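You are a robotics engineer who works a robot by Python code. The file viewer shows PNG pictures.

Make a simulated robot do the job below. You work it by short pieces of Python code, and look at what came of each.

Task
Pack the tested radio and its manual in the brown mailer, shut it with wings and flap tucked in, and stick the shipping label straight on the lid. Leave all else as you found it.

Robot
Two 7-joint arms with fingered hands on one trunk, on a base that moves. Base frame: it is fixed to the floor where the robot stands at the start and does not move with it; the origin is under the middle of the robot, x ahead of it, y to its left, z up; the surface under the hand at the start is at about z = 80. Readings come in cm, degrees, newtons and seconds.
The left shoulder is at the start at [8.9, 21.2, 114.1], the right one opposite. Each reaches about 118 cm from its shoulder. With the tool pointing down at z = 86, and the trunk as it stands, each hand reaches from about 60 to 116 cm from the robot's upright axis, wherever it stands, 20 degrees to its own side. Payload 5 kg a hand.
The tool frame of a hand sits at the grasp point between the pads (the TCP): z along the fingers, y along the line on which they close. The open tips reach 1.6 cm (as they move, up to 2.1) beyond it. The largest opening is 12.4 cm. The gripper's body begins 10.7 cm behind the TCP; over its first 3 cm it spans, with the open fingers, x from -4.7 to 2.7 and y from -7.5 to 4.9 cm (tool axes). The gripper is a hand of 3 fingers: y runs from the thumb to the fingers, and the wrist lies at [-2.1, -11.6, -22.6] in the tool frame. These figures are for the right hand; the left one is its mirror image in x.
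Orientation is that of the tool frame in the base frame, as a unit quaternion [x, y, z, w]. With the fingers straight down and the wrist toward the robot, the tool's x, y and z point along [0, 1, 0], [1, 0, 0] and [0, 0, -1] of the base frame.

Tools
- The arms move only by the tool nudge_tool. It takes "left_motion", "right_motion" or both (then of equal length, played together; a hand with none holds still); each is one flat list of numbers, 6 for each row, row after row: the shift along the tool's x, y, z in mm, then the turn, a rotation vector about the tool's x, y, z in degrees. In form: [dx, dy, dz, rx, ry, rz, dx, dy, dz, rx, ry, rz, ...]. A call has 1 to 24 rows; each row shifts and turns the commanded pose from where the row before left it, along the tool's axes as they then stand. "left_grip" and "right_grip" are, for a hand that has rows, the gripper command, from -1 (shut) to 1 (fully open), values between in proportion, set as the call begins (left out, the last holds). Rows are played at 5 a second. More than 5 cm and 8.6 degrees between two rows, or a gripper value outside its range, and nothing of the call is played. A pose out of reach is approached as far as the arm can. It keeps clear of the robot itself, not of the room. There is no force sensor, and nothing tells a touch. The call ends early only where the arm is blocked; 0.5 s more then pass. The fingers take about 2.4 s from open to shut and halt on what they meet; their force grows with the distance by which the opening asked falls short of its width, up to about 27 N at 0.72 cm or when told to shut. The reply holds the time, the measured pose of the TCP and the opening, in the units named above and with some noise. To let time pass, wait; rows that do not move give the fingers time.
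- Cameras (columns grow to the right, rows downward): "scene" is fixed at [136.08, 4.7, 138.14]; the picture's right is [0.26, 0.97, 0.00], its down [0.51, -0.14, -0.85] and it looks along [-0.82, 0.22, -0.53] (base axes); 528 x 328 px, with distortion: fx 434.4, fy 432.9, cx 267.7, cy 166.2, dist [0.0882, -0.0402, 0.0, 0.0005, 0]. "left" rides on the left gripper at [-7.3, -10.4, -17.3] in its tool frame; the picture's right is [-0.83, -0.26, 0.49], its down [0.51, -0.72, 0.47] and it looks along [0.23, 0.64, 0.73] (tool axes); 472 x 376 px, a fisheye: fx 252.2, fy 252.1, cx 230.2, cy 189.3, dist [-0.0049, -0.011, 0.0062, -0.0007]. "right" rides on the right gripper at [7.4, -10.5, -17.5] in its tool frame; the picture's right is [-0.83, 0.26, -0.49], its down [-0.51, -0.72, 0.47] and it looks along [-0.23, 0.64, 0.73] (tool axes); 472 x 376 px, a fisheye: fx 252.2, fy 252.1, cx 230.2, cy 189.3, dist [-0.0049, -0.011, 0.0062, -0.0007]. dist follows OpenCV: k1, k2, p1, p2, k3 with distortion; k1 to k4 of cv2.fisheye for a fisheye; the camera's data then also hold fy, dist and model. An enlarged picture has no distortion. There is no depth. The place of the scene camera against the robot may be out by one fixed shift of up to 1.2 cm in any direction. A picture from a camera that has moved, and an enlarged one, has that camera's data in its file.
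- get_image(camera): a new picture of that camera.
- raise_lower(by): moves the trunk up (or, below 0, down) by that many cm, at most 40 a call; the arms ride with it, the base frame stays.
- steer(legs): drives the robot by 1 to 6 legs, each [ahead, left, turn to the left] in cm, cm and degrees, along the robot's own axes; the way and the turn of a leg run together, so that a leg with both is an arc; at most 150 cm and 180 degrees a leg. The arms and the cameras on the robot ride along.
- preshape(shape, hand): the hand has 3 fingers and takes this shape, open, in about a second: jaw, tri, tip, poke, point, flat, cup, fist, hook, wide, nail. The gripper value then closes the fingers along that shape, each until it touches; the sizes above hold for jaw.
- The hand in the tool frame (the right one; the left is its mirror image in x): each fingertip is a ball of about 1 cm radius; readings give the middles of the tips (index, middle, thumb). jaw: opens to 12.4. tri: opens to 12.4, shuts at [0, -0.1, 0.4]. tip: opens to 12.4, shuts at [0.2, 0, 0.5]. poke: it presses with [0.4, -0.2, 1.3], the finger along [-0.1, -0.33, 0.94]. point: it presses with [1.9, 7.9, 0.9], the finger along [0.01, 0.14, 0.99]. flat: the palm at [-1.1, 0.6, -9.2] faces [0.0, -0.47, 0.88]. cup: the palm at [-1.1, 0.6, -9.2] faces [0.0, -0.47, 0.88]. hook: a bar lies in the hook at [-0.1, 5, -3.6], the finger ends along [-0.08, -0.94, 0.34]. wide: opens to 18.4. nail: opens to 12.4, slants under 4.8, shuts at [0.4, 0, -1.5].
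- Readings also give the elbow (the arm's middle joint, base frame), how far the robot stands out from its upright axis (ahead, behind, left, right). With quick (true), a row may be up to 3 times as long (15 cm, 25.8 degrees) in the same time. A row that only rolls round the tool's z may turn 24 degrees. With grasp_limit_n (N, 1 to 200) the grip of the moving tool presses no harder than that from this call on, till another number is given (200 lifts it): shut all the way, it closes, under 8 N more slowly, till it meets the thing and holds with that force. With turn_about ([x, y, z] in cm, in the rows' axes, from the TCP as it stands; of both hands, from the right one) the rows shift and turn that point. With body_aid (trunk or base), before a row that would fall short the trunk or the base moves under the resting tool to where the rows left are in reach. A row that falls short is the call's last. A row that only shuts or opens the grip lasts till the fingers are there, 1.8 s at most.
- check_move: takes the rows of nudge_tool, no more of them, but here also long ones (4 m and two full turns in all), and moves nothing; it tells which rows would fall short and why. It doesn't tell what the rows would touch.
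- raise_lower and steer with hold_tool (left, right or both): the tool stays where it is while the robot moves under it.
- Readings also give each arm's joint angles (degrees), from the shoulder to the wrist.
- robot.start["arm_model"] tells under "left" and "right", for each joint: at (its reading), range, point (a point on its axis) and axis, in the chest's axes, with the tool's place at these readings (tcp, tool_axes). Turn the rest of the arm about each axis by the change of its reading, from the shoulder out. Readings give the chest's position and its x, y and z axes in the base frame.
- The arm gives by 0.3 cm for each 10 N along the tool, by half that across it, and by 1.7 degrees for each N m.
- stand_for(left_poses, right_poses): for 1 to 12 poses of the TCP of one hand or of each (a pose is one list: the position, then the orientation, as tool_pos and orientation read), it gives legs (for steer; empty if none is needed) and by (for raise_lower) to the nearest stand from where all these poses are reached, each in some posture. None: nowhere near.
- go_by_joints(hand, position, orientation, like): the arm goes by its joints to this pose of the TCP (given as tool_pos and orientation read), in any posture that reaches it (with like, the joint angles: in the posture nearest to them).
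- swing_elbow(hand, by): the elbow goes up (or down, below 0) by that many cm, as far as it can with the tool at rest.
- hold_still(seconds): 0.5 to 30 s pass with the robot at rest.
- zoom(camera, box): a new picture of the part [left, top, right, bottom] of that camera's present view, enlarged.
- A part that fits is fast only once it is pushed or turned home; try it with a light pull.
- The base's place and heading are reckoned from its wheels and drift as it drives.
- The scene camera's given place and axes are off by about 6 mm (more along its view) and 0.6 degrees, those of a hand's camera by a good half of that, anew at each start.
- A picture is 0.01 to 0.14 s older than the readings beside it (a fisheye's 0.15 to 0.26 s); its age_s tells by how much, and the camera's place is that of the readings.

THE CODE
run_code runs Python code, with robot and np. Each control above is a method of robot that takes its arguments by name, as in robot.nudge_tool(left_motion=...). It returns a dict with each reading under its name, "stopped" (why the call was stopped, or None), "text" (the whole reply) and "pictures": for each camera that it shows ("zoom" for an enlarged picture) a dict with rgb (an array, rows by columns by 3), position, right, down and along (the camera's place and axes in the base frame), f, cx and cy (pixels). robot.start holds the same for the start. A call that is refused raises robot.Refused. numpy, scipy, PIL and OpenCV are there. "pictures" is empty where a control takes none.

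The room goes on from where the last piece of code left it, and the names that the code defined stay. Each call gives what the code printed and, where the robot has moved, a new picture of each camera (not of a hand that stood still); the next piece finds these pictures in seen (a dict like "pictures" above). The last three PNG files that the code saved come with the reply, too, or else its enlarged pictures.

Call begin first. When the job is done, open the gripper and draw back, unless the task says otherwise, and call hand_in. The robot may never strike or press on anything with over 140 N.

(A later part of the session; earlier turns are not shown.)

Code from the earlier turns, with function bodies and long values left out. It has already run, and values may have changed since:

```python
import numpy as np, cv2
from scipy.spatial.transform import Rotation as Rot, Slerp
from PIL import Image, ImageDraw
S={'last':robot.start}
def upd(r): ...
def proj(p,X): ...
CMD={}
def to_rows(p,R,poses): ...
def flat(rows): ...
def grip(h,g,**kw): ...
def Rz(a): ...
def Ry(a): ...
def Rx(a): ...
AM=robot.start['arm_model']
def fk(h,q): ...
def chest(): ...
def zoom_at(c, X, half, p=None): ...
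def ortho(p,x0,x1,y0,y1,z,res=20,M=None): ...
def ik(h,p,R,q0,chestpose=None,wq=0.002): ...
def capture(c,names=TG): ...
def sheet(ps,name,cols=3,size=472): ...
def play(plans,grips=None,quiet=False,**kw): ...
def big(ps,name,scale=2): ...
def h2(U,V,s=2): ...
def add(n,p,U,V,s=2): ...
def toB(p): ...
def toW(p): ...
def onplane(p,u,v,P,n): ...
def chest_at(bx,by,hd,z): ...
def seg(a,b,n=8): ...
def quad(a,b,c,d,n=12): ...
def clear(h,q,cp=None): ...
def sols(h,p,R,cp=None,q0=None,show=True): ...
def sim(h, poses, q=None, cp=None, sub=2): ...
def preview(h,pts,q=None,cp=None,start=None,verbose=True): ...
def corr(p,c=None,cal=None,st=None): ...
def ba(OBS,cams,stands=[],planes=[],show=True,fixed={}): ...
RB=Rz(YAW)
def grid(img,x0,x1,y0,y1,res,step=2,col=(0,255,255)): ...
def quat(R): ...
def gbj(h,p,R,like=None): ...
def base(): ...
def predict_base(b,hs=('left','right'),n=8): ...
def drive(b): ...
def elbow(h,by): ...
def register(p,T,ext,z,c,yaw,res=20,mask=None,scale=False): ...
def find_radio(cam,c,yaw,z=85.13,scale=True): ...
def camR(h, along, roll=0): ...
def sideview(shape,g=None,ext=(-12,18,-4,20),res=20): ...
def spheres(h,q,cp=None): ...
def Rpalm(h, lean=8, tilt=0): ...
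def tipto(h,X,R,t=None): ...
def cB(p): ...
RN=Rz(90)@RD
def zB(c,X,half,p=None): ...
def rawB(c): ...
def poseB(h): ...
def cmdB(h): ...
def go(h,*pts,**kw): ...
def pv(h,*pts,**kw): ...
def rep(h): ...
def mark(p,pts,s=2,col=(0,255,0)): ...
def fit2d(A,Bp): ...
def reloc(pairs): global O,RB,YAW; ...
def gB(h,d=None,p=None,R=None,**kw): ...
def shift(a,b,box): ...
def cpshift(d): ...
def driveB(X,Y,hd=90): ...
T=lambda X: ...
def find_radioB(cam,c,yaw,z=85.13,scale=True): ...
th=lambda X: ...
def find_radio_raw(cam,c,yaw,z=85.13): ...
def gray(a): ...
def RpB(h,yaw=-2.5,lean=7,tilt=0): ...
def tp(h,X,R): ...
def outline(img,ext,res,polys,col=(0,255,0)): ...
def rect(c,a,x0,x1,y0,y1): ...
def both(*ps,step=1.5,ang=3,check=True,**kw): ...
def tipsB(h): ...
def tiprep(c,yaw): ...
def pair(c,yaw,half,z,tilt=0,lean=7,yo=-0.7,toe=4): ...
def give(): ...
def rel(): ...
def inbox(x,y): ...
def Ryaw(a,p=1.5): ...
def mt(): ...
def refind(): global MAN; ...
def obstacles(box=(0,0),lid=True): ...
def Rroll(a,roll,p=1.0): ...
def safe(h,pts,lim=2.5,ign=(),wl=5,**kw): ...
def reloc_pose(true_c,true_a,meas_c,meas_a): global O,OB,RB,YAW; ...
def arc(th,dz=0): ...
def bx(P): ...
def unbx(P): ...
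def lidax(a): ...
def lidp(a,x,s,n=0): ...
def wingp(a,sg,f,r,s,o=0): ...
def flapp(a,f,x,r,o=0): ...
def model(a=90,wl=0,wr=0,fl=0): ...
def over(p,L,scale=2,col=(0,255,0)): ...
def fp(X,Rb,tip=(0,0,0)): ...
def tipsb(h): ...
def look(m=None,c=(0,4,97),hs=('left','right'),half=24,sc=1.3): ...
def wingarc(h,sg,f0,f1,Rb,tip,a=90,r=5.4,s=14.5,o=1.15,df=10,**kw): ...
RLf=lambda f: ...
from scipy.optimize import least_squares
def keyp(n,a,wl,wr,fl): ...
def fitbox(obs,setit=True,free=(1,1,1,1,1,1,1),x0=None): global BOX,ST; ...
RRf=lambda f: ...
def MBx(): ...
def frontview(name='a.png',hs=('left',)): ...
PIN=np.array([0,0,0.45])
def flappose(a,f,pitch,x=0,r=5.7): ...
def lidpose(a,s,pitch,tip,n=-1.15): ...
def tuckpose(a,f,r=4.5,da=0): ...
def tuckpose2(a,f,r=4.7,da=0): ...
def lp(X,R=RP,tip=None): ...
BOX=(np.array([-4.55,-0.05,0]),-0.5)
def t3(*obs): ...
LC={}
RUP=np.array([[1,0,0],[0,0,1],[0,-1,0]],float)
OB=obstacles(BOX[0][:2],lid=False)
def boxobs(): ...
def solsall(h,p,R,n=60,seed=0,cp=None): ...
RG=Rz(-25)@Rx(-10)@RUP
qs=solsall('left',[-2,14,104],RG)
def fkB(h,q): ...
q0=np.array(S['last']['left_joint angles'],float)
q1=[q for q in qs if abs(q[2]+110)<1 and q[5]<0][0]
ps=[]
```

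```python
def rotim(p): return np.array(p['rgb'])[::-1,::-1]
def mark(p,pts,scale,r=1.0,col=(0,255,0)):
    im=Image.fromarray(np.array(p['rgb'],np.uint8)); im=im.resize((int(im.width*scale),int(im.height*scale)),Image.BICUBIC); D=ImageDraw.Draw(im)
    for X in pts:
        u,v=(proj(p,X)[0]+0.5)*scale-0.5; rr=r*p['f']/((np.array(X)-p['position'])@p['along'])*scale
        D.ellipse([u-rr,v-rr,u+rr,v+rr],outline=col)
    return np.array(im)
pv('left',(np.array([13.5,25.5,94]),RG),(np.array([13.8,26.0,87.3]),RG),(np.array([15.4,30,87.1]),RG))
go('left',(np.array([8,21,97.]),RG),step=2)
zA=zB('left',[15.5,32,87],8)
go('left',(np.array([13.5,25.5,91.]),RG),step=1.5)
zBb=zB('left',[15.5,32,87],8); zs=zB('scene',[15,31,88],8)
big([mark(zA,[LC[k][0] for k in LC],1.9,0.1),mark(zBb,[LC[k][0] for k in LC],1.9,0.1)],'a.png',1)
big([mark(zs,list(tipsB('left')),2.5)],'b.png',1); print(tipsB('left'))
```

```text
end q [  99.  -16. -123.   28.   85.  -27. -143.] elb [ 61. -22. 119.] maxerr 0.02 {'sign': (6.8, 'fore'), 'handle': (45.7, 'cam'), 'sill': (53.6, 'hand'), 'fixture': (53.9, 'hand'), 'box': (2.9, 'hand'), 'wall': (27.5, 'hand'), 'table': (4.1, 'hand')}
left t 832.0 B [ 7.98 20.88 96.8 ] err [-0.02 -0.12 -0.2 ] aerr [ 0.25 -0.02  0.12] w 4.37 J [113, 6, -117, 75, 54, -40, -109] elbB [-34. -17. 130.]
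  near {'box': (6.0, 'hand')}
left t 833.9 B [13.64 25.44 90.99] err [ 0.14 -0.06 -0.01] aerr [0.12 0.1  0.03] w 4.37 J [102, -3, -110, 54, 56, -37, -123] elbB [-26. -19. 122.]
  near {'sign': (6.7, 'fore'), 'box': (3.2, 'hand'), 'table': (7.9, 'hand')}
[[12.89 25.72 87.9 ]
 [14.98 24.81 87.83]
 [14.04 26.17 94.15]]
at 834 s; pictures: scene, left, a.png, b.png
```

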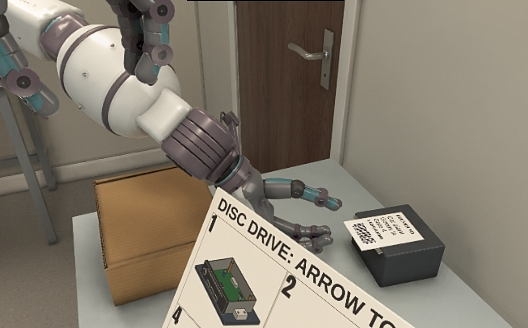

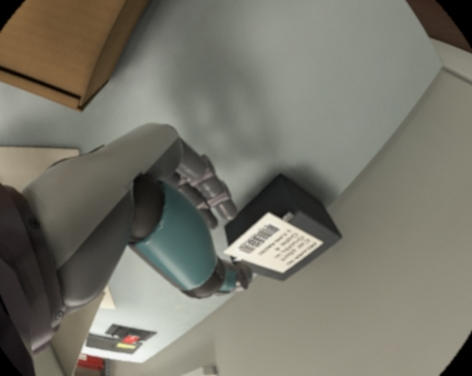

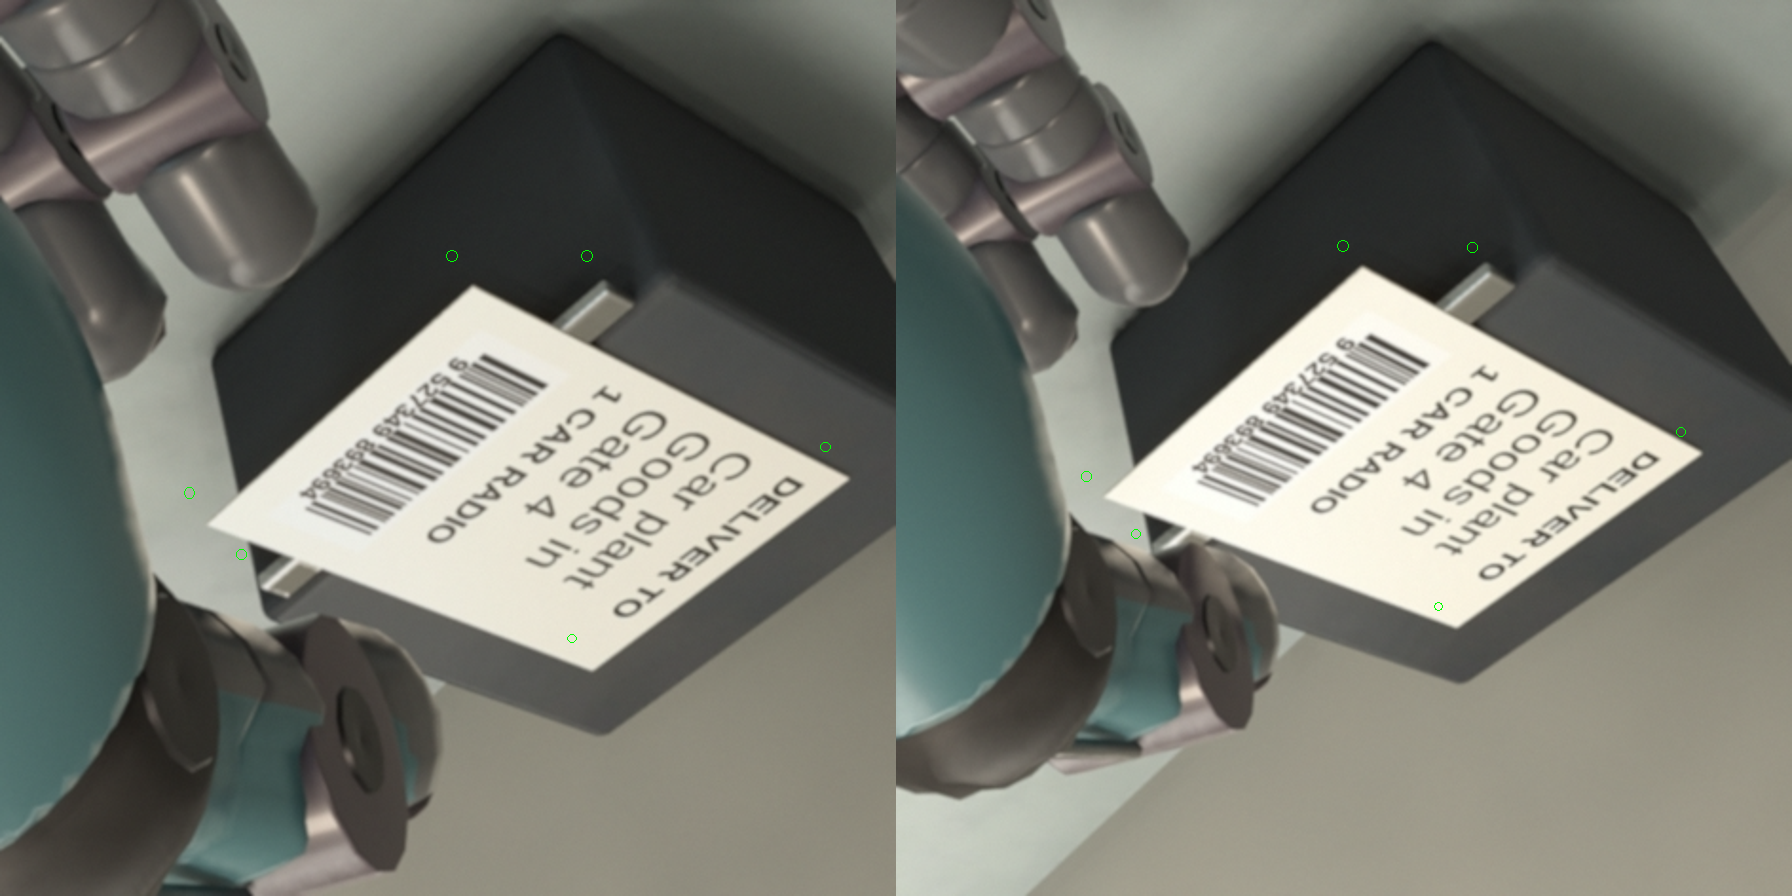

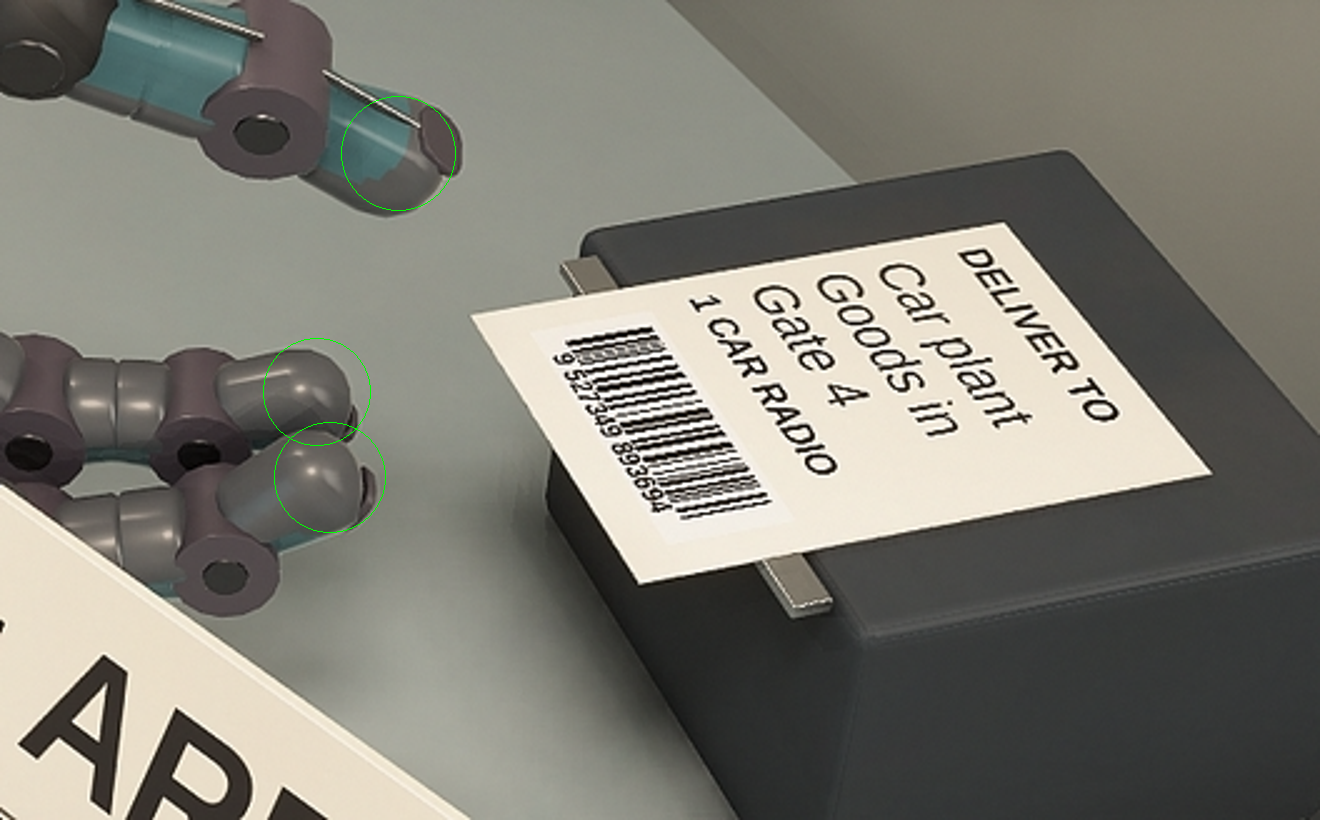

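```python
P2={'NF':((467,266),(471,316)),'FF':((208,497),(638,583)),'FB':((561,629),(1212,474)),'NB':((806,453),(1005,222)),'barL':((593,264),(560,263))}
for k,(a,b) in P2.items():
    x=t3((zBb,1.9,a),(zs,2.5,(b[0]+15,b[1]-6))); print(k,x); LC[k]=x
zt=zB('left',poseB('left')[0],6)
big([mark(zt,list(tipsB('left')),1.9)],'a.png',1)
```

```text
NF (array([11.62, 30.16, 87.43]), array([0.03, 0.03]))
FF (array([19.09, 29.08, 87.43]), array([0.02, 0.02]))
FB (array([20.73, 40.42, 87.43]), array([0.03, 0.03]))
NB (array([13.21, 41.51, 87.43]), array([0.01, 0.01]))
barL (array([10.73, 32.73, 87.23]), array([0.07, 0.07]))
at 834 s; pictures: a.png
```

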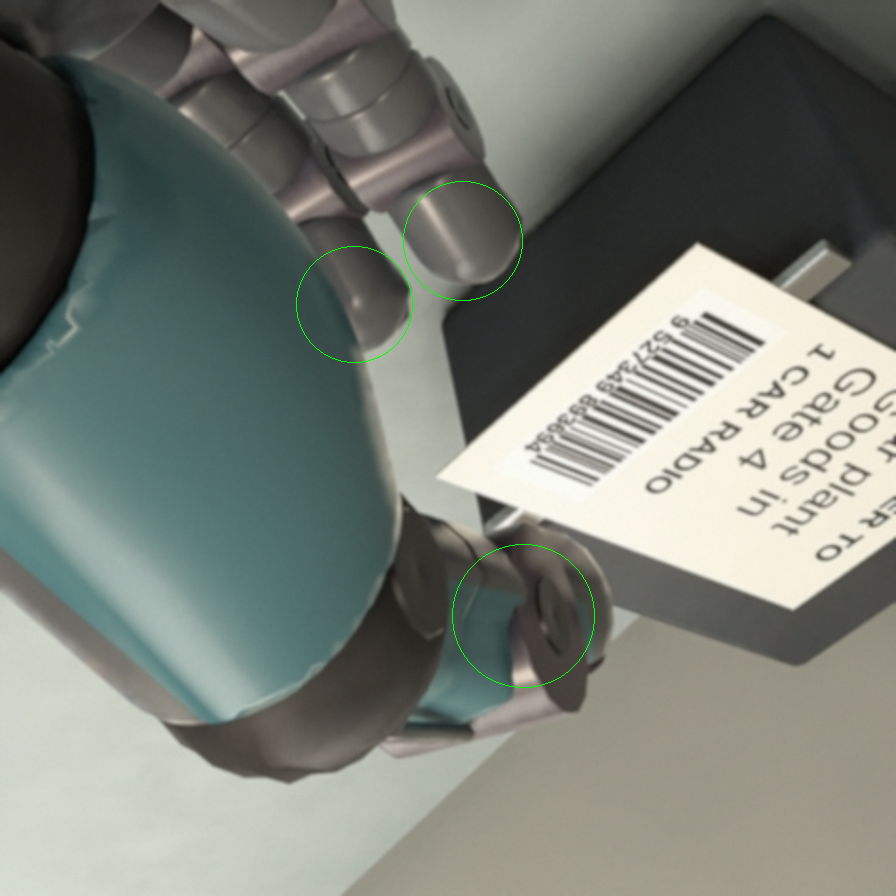

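```python
r=grip('left',-0.55)
RG=Rz(-21)@Rx(-10)@RUP
LE=(LC['NF'][0]+LC['FF'][0])/2; LV=np.array([0.141,0.990,0])
def gp(d,dz=0,R=None):
    R=RG if R is None else R
    return (LE+LV*d+[0,0,dz]-R@PIN,R)
go('left',gp(-1.8,0.3),step=1,lim=1.0,ign=('table',))
zs=zB('scene',[15,31,88],7); i0=mark(zs,list(tipsB('left')),1.7)
go('left',gp(1.3,0.0),step=0.5,lim=1.0,ign=('table',))
zs=zB('scene',[15,31,88],7); zt=zB('left',[15.5,31,87.4],6)
big([i0,mark(zs,list(tipsB('left')),1.7)],'b.png',1); big([zt],'a.png',1.9)
print(tipsB('left'),(tipsB('left')-LE)@LV)
```

```text
left width 2.69 [[-0.85, 2.42, 0.49], [1.5, 2.37, 0.47], [-0.05, -2.4, 0.3]]
left t 836.4 B [14.95 27.33 87.9 ] err [ 0.   -0.1   0.09] aerr [ 0.14  0.02 -0.11] w 2.65 J [95, -9, -102, 41, 52, -38, -128] elbB [-21. -21. 117.]
  near {'sign': (4.8, 'fore'), 'box': (4.3, 'hand'), 'table': (4.9, 'hand')}
left t 838.2 B [15.29 30.4  87.37] err [-0.09 -0.09 -0.14] aerr [ 0.11 -0.06 -0.18] w 2.65 J [92, -16, -95, 24, 57, -35, -143] elbB [-16. -23. 115.]
  near {'sign': (5.6, 'fore'), 'box': (5.9, 'hand'), 'table': (4.4, 'hand')}
[[14.52 30.77 84.9 ]
 [16.71 29.91 84.95]
 [15.62 31.22 89.77]] [1.02 0.48 1.62]
at 838 s; pictures: scene, left, b.png, a.png
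```

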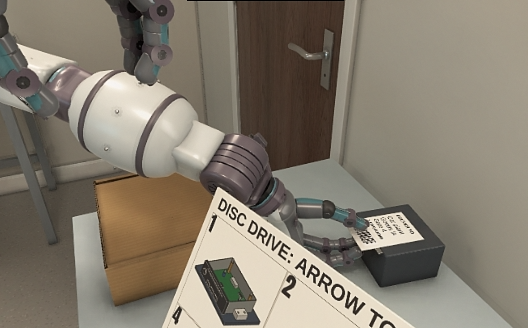

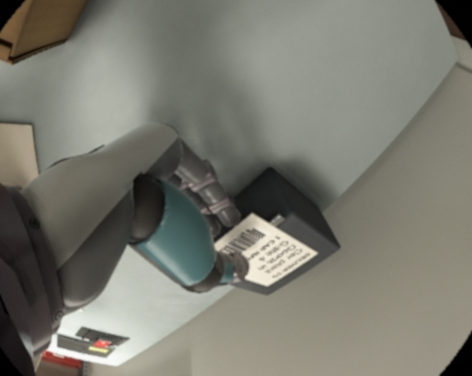

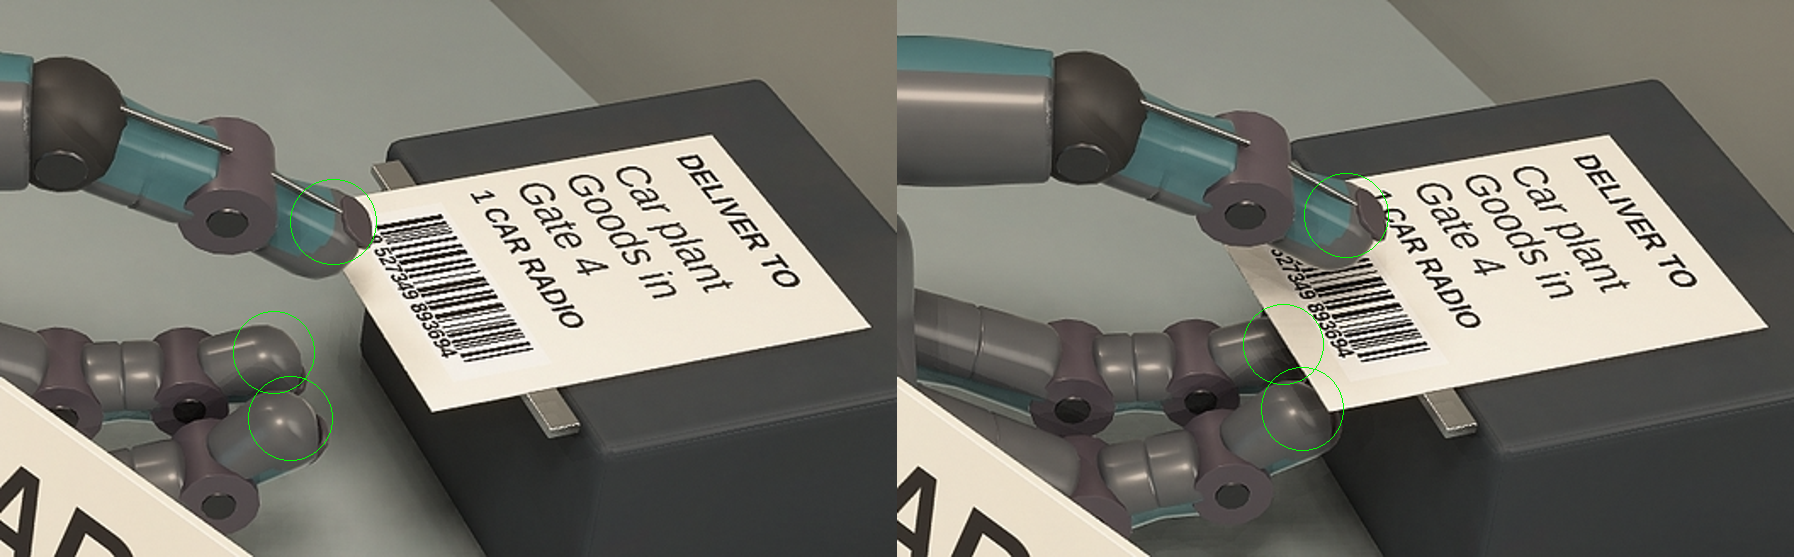

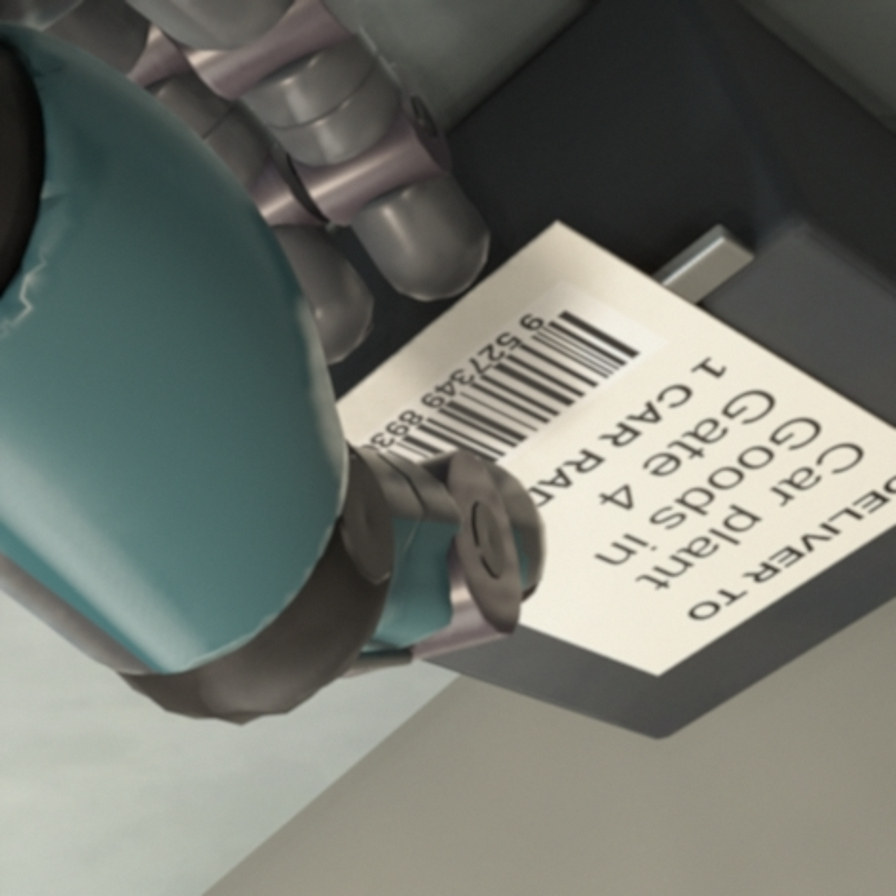

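```python
go('left',gp(1.48,0.1),step=0.3,lim=1.0,ign=('table',))
r=grip('left',-1,grasp_limit_n=7)
upd(robot.hold_still(seconds=0.6)); rep('left')
zs=zB('scene',[15,33,88],8); zt=zB('left',[15.5,33,87.4],8)
big([zs],'b.png',2.2); big([zt],'a.png',1.7)
print(tipsB('left'),(tipsB('left')-LE)@LV)
```

```text
left t 838.9 B [15.4  30.5  87.51] err [-0.   -0.17 -0.1 ] aerr [ 0.14  0.02 -0.11] w 2.65 J [92, -16, -95, 23, 58, -35, -145] elbB [-15. -23. 115.]
  near {'sign': (5.6, 'fore'), 'box': (6.3, 'hand'), 'table': (4.6, 'hand')}
left width 0.03 [[-0.83, 0.63, 0.35], [1.64, 0.75, 0.36], [0.06, -0.94, 0.38]]
left t 841.3 B [15.4  30.51 87.53] err [-0.01 -0.16 -0.08] aerr [ 0.05  0.04 -0.12] w 0.03 J [92, -16, -95, 23, 58, -35, -145] elbB [-15. -23. 116.]
[[14.71 31.03 86.85]
 [17.01 30.13 86.73]
 [15.65 30.99 88.39]] [1.31 0.74 1.4 ]
at 841 s; pictures: scene, left, b.png, a.png
```

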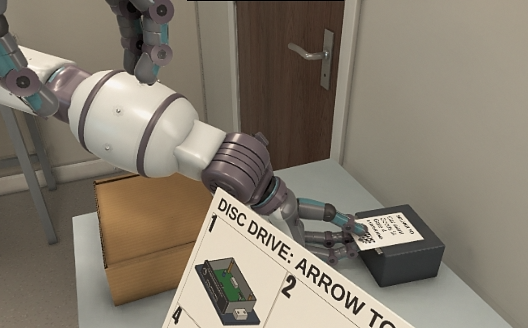

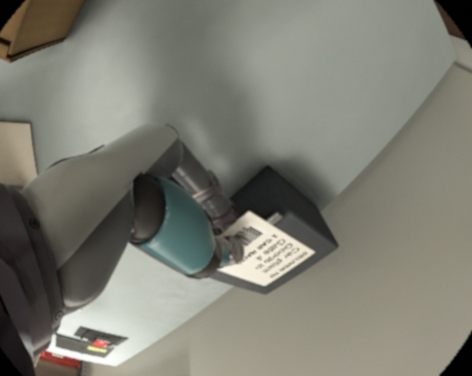

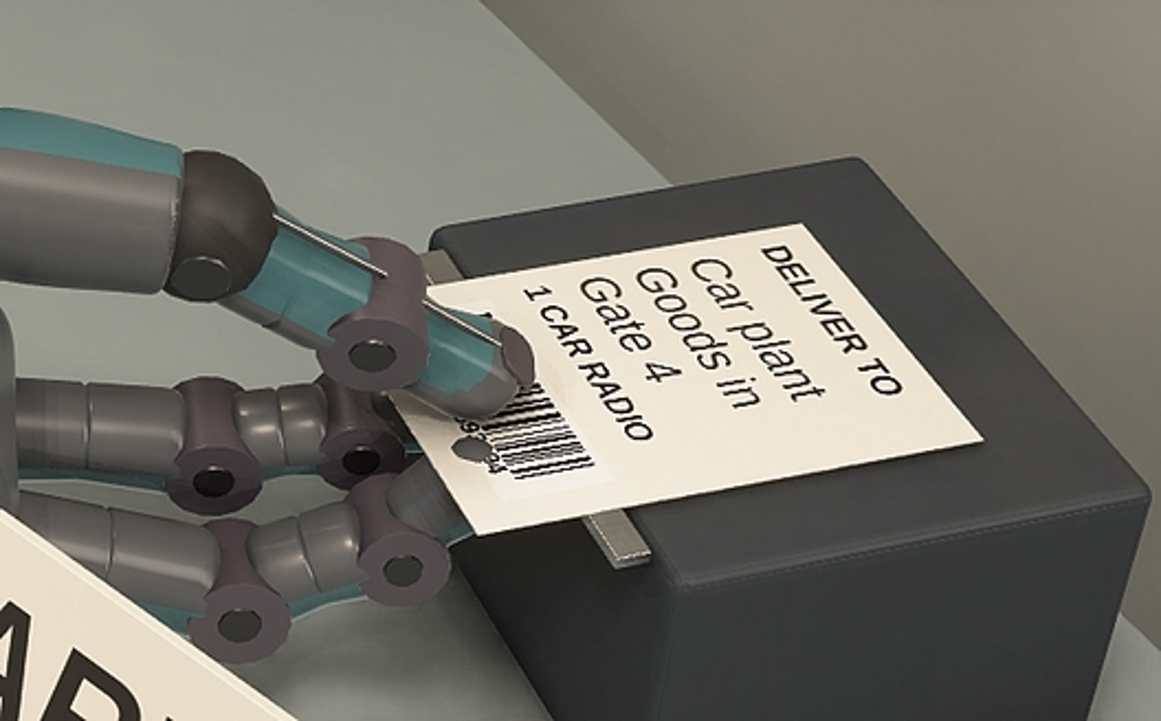

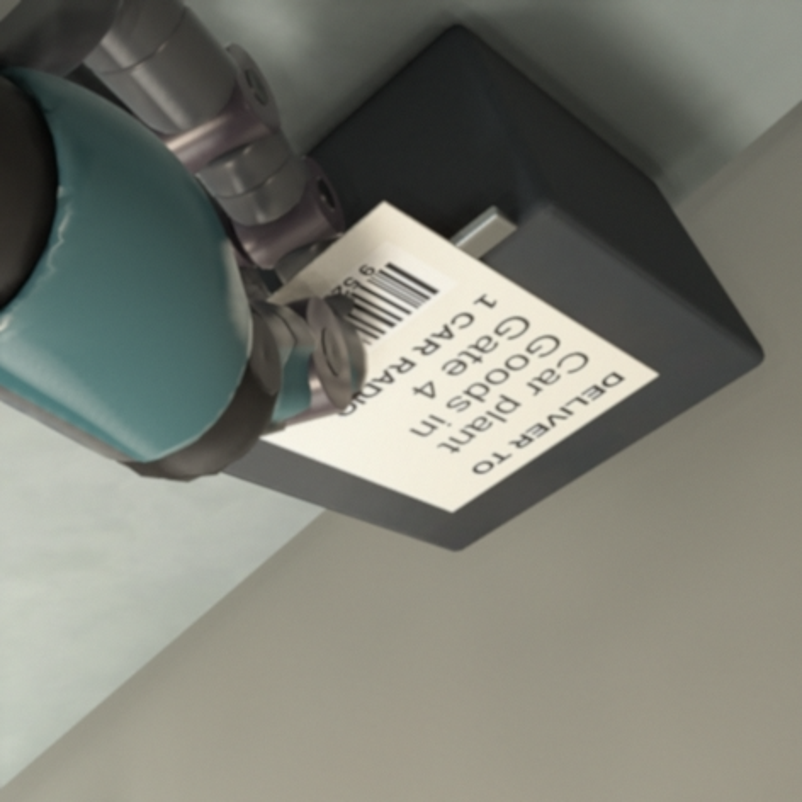

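```python
go('left',gp(0.3,0.4),step=0.2,lim=1.0,ign=('table',))
zs=zB('scene',[15,33,88],8); zt=zB('left',[15.5,33,87.4],8)
big([zs],'b.png',2.2); big([zt],'a.png',1.7)
print(S['last']['left_fingertips'])
```

```text
left t 843.1 B [15.2  29.32 87.77] err [-0.04 -0.18 -0.14] aerr [ 0.14  0.02 -0.11] w 0.03 J [93, -12, -96, 32, 54, -37, -137] elbB [-18. -22. 116.]
  near {'sign': (5.3, 'fore'), 'box': (5.6, 'hand'), 'table': (4.9, 'hand')}
[[-0.83, 0.63, 0.35], [1.64, 0.75, 0.36], [0.06, -0.94, 0.38]]
at 843 s; pictures: scene, left, b.png, a.png
```

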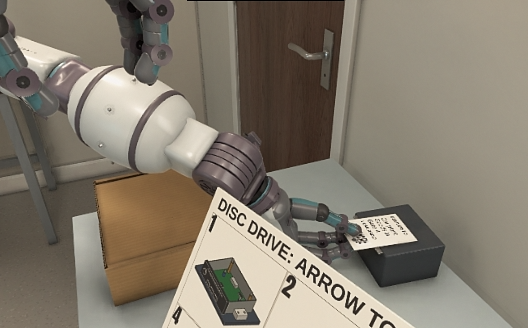

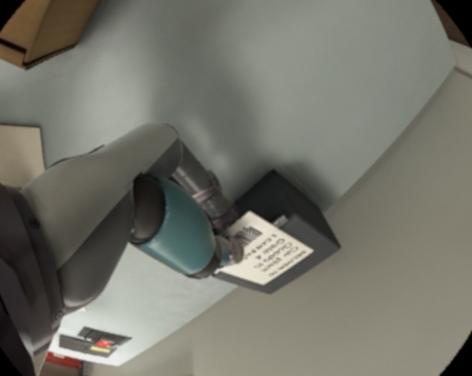

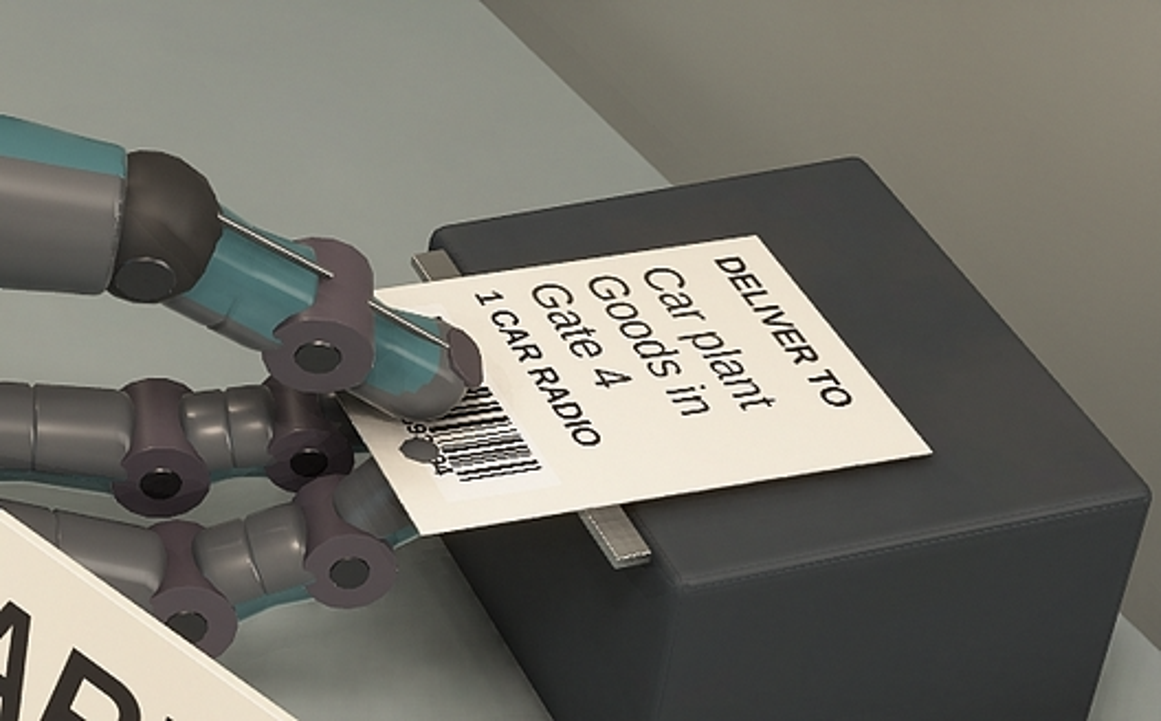

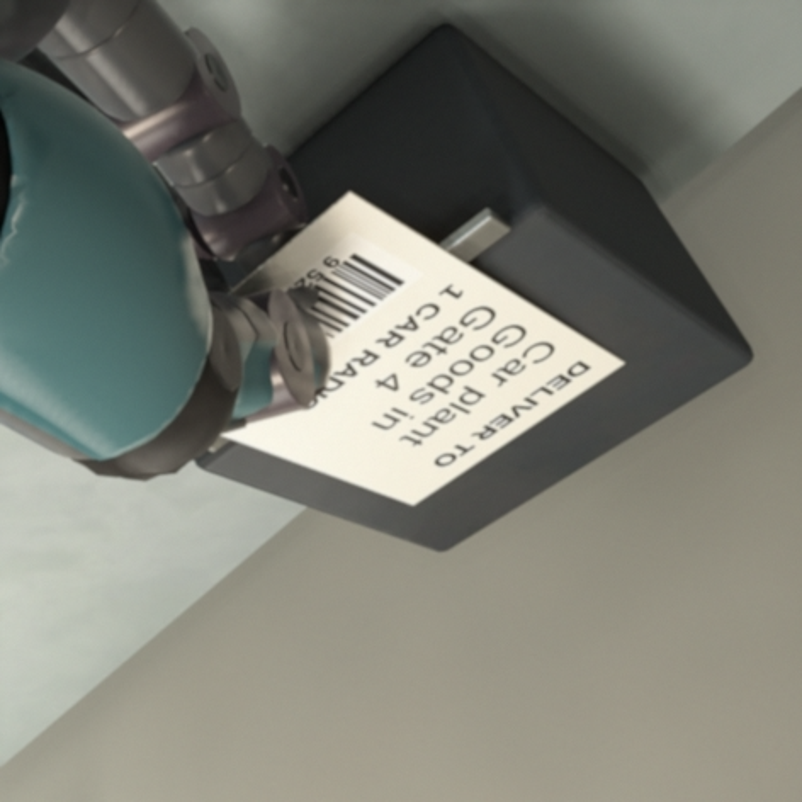

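```python
go('left',gp(-0.7,2.0),step=0.3,lim=1.0,ign=('table',))
go('left',gp(-3,8.0),step=0.6,lim=1.0,ign=('table',))
c=poseB('left')[0]+LV*5
zs=zB('scene',c,9); zt=zB('left',c,8)
big([zs],'b.png',2.2); big([zt],'a.png',1.7)
print(S['last']['left_fingertips'])
```

```text
left t 844.9 B [15.04 28.26 89.38] err [-0.06 -0.25 -0.13] aerr [-0.02  0.06 -0.11] w 0.03 J [94, -9, -97, 39, 51, -40, -132] elbB [-21. -21. 117.]
  near {'sign': (4.9, 'fore'), 'box': (5.7, 'hand'), 'table': (6.4, 'hand')}
left t 847.6 B [14.73 25.97 95.26] err [-0.04 -0.26 -0.25] aerr [ 0.05  0.04 -0.12] w 0.03 J [97, -3, -92, 54, 46, -49, -128] elbB [-25. -19. 118.]
  near {'sign': (5.4, 'fore'), 'box': (6.8, 'hand')}
[[-0.83, 0.63, 0.35], [1.64, 0.75, 0.36], [0.06, -0.94, 0.38]]
at 848 s; pictures: scene, left, b.png, a.png
```

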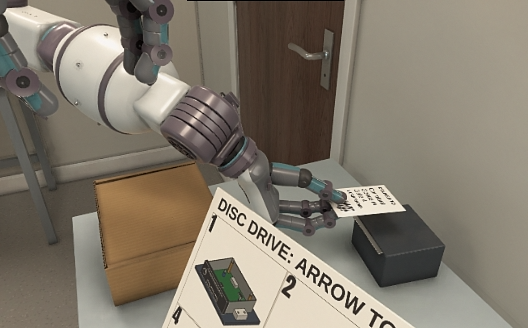

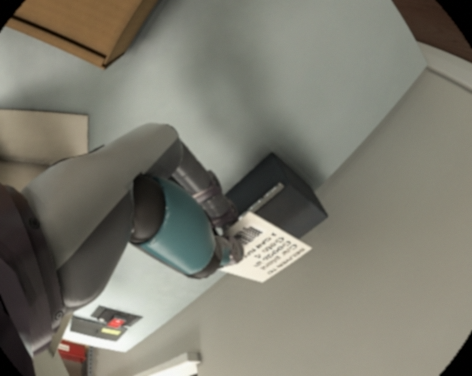

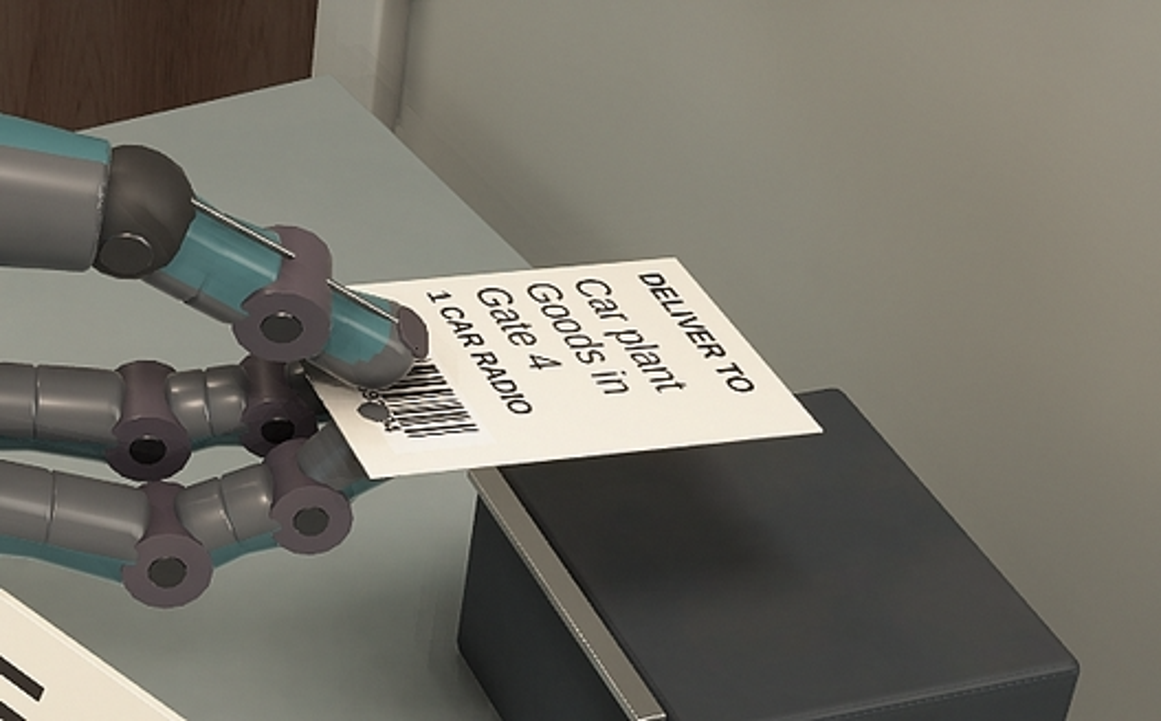

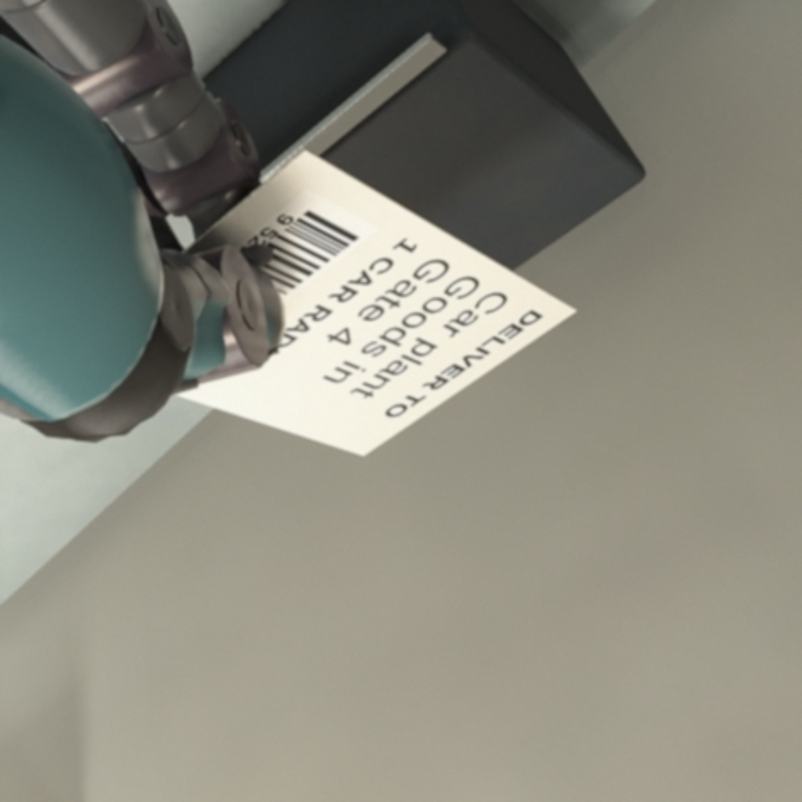

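```python
from scipy.ndimage import map_coordinates, gaussian_filter
LWd,LLn=7.55,11.46
LCO=np.array([[-LWd/2,-LLn/2,0],[LWd/2,-LLn/2,0],[LWd/2,LLn/2,0],[-LWd/2,LLn/2,0]])
def edgepts(p,c,R,search):
    img=gaussian_filter(np.array(p['rgb'],float)[...,2],0.7); out=[]
    C=LCO@R.T+c; cu=proj(p,c)[0]; ref=np.percentile(map_coordinates(img,proj(p,(np.random.default_rng(0).uniform(-0.45,0.45,(200,3))*[LWd,LLn,0])@R.T+c).T[::-1],order=1),70)
    for e in range(4):
        for t in np.linspace(0.04,0.96,24):
            X=C[e]+(C[(e+1)%4]-C[e])*t; a=proj(p,X)[0]; b=proj(p,X+(C[(e+1)%4]-C[e])*0.01)[0]
            d=(b-a)/np.linalg.norm(b-a); n=np.array([-d[1],d[0]]); n*=np.sign(n@(a-cu))
            s=np.arange(-search,search+0.01,0.25); uv=a+s[:,None]*n
            if uv.min()<3 or uv[:,0].max()>img.shape[1]-4 or uv[:,1].max()>img.shape[0]-4: continue
            v=map_coordinates(img,uv.T[::-1],order=1); g=-np.gradient(v); k=len(g)-1-np.argmax(g[::-1]>0.6*g.max())
            while k>0 and g[k-1]>g[k]: k-=1
            i=map_coordinates(img,(uv[k]-n*3)[::-1,None],order=1)[0]; o=map_coordinates(img,(uv[k]+n*3)[::-1,None],order=1)[0]
            if i>0.8*ref and i-o>0.18*ref: out.append((e,uv[k]))
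    return out
def labelfit(ps,c,R,flat=False,searches=(25,10,4,3),verbose=True):
    c=np.array(c,float)
    for sr in searches:
        obs=[(p,edgepts(p,c,R,sr)) for p in ps]
        def un(x):
            if flat: return c+[x[0],x[1],0],Rz(x[2])@R
            return c+x[:3],Rot.from_rotvec(np.radians(x[3:])).as_matrix()@R
        def res(x):
            cc,RR=un(x); C=LCO@RR.T+cc; o=[]
            for p,E in obs:
                uv=proj(p,C); k=np.linalg.norm(cc-p['position'])/p['f']
                for e,q in E:
                    d=uv[(e+1)%4]-uv[e]; d=d/np.linalg.norm(d); o.append(((q-uv[e])[0]*d[1]-(q-uv[e])[1]*d[0])*k)
            return np.array(o+list(np.array(x)*1e-3))
        r=least_squares(res,np.zeros(3 if flat else 6),loss='cauchy',f_scale=0.015*sr); c,R=un(r.x)
    if verbose:
        print('label c',c.round(2),'yaw of width/length %.2f %.2f'%(np.degrees(np.arctan2(R[1,0],R[0,0])),np.degrees(np.arctan2(-R[0,1],R[1,1]))),'slope %.2f roll %.2f'%(np.degrees(np.arcsin(R[2,1])),np.degrees(np.arcsin(R[2,0]))),'n',[[sum(e==k for e,_ in E) for k in range(4)] for _,E in obs],'med',np.median(np.abs(r.fun)).round(3))
    return c,R
def lout(c,R): C=LCO@R.T+c; return [np.r_[C,C[:1]]]
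p,R=poseB('left'); R0=Rz(-8.1)@Rx(-4); c0=p+R@PIN+R0@np.array([0,LLn/2-1.35,0])
c1,R1=labelfit([zt],c0,R0); c2,R2=labelfit([zs],c0,R0); c3,R3=labelfit([zt,zs],c0,R0)
big([over(zt,lout(c1,R1),1.6),over(zs,lout(c2,R2),1.6)],'a.png',1)
for cc,RR in [(c1,R1),(c2,R2),(c3,R3)]: print((R.T@(cc-p)).round(2),(R.T@RR).round(3).tolist())
```

```text
label c [15.57 30.26 95.25] yaw of width/length -8.90 -8.99 slope -3.67 roll 1.44 n [[0, 16, 24, 24]] med 0.001
label c [15.68 30.16 95.03] yaw of width/length -8.74 -8.81 slope -4.21 roll 1.08 n [[7, 24, 24, 18]] med 0.001
label c [15.69 30.14 95.05] yaw of width/length -9.06 -9.16 slope -3.83 roll 1.46 n [[0, 15, 24, 24], [7, 24, 24, 18]] med 0.026
[-0.76 -0.73  4.24] [[0.977, -0.21, -0.039], [-0.062, -0.106, -0.992], [0.204, 0.972, -0.116]]
[-0.62 -0.51  4.22] [[0.977, -0.212, -0.035], [-0.057, -0.096, -0.994], [0.208, 0.972, -0.106]]
[-0.6  -0.52  4.2 ] [[0.978, -0.207, -0.04], [-0.062, -0.103, -0.993], [0.201, 0.973, -0.113]]
at 848 s; pictures: a.png
```

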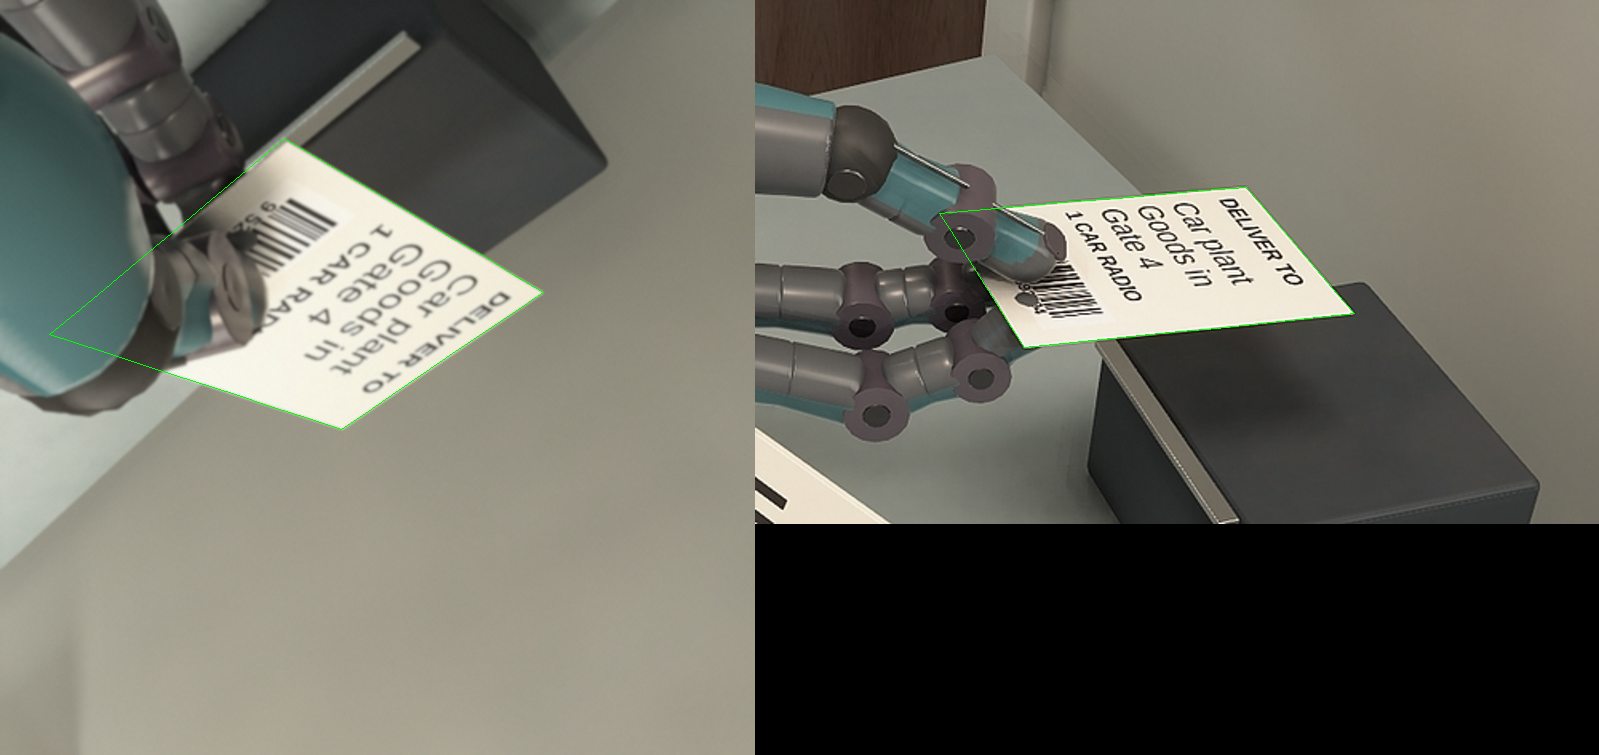

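```python
LT=(R.T@(c1-p)+R.T@(c3-p))/2; LR=R.T@R1
def place(gap,slope=20,yaw=0,dx=0,dy=0):
    RLb=Rz(BOX[1]+yaw)@Rx(-slope); far=bx([dx,LLn/2+dy,88.6+gap]); c=far-RLb@np.array([0,LLn/2,0])
    Rt=RLb@LR.T; return (c-Rt@LT,Rt)
pts=[(np.array([5,17,100.]),RG),place(6),place(3),place(0)]
print(place(0))
pv('left',*pts)
rows=flat(to_rows(*CMD['left'],[(toW(p_),RB@R_) for p_,R_ in pts]))
print(robot.check_move(left_motion=rows)['text'])
```

```text
(array([-4.82, -3.81, 91.89]), array([[ 0.98, -0.07,  0.21],
       [-0.22, -0.44,  0.87],
       [ 0.03, -0.9 , -0.44]]))
end q [ 94.  27. -95. 114.  45. -78. -99.] elb [ 28. -29. 117.] maxerr 0.01 {'sign': (7.3, 'hand'), 'handle': (48.9, 'cam'), 'sill': (58.1, 'hand'), 'fixture': (56.5, 'hand'), 'box': (4.9, 'hand'), 'wall': (33.4, 'hand'), 'table': (11.9, 'hand')}
every row is in reach
left fingertips at the last pose, as now bent (base frame): [[69.3, -2.7, 90.8], [71.7, -2.8, 90.9], [70.1, -2.1, 92.4]]
at 848 s; pictures: scene
```

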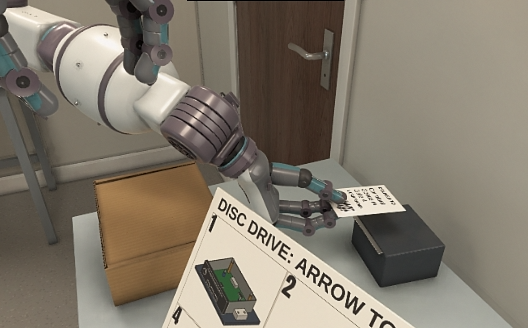

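```python
go('left',*pts[:3],step=1.0,ang=2)
go('right',(np.array([15,10,114.]),Rz(35)@Rx(0)@RN),step=2)
def labelnow():
    p,R=poseB('left'); return p+R@LT,R@LR
def see3(c,half=9):
    return {h:zB(h,c,half) for h in ('left','right','scene')}
c0,R0=labelnow(); Z=see3(c0,9)
F={h:labelfit([Z[h]],c0,R0) for h in Z}
big([over(Z[h],lout(*F[h]),1.3) for h in ('left','right')],'a.png',1)
print(c0,S['last']['left_fingertips'])
Zb=see3(bx([0,0,88.6]),17)
big([grid(ortho(Zb[h],-20,11,-13,13,88.6,28),-20,11,-13,13,28) for h in ('left','right')],'b.png',1)
big([over(Zb['scene'],lout(*F['scene']),2)],'c.png',1)
```

```text
left t 856.7 B [-4.96 -4.06 94.76] err [-0.14 -0.25 -0.13] aerr [ 0.42  0.21 -0.24] w 0.03 J [96, 27, -93, 116, 47, -80, -100] elbB [-51. -23. 118.]
  near {'box': (7.5, 'hand')}
right t 860.0 B [ 14.95  10.19 114.21] err [-0.05  0.19  0.21] aerr [ 0.2   0.16 -0.18] w 6.17 J [118, 54, -93, 92, 93, -56, 3] elbB [ 47. -35. 134.]
label c [-4.91  0.08 93.12] yaw of width/length 0.62 0.39 slope -22.01 roll 0.56 n [[1, 16, 24, 24]] med 0.001
label c [-4.77  0.44 93.21] yaw of width/length 0.35 0.47 slope -22.91 roll -0.28 n [[8, 24, 24, 22]] med 0.003
label c [-5.1   0.18 92.79] yaw of width/length 0.64 0.67 slope -22.11 roll -0.08 n [[6, 24, 24, 17]] med 0.003
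[-4.59  0.04 93.37] [[-0.83, 0.63, 0.35], [1.67, 0.57, 0.45], [0.06, -0.94, 0.38]]
at 860 s; pictures: scene, right, left, a.png, b.png, c.png
```

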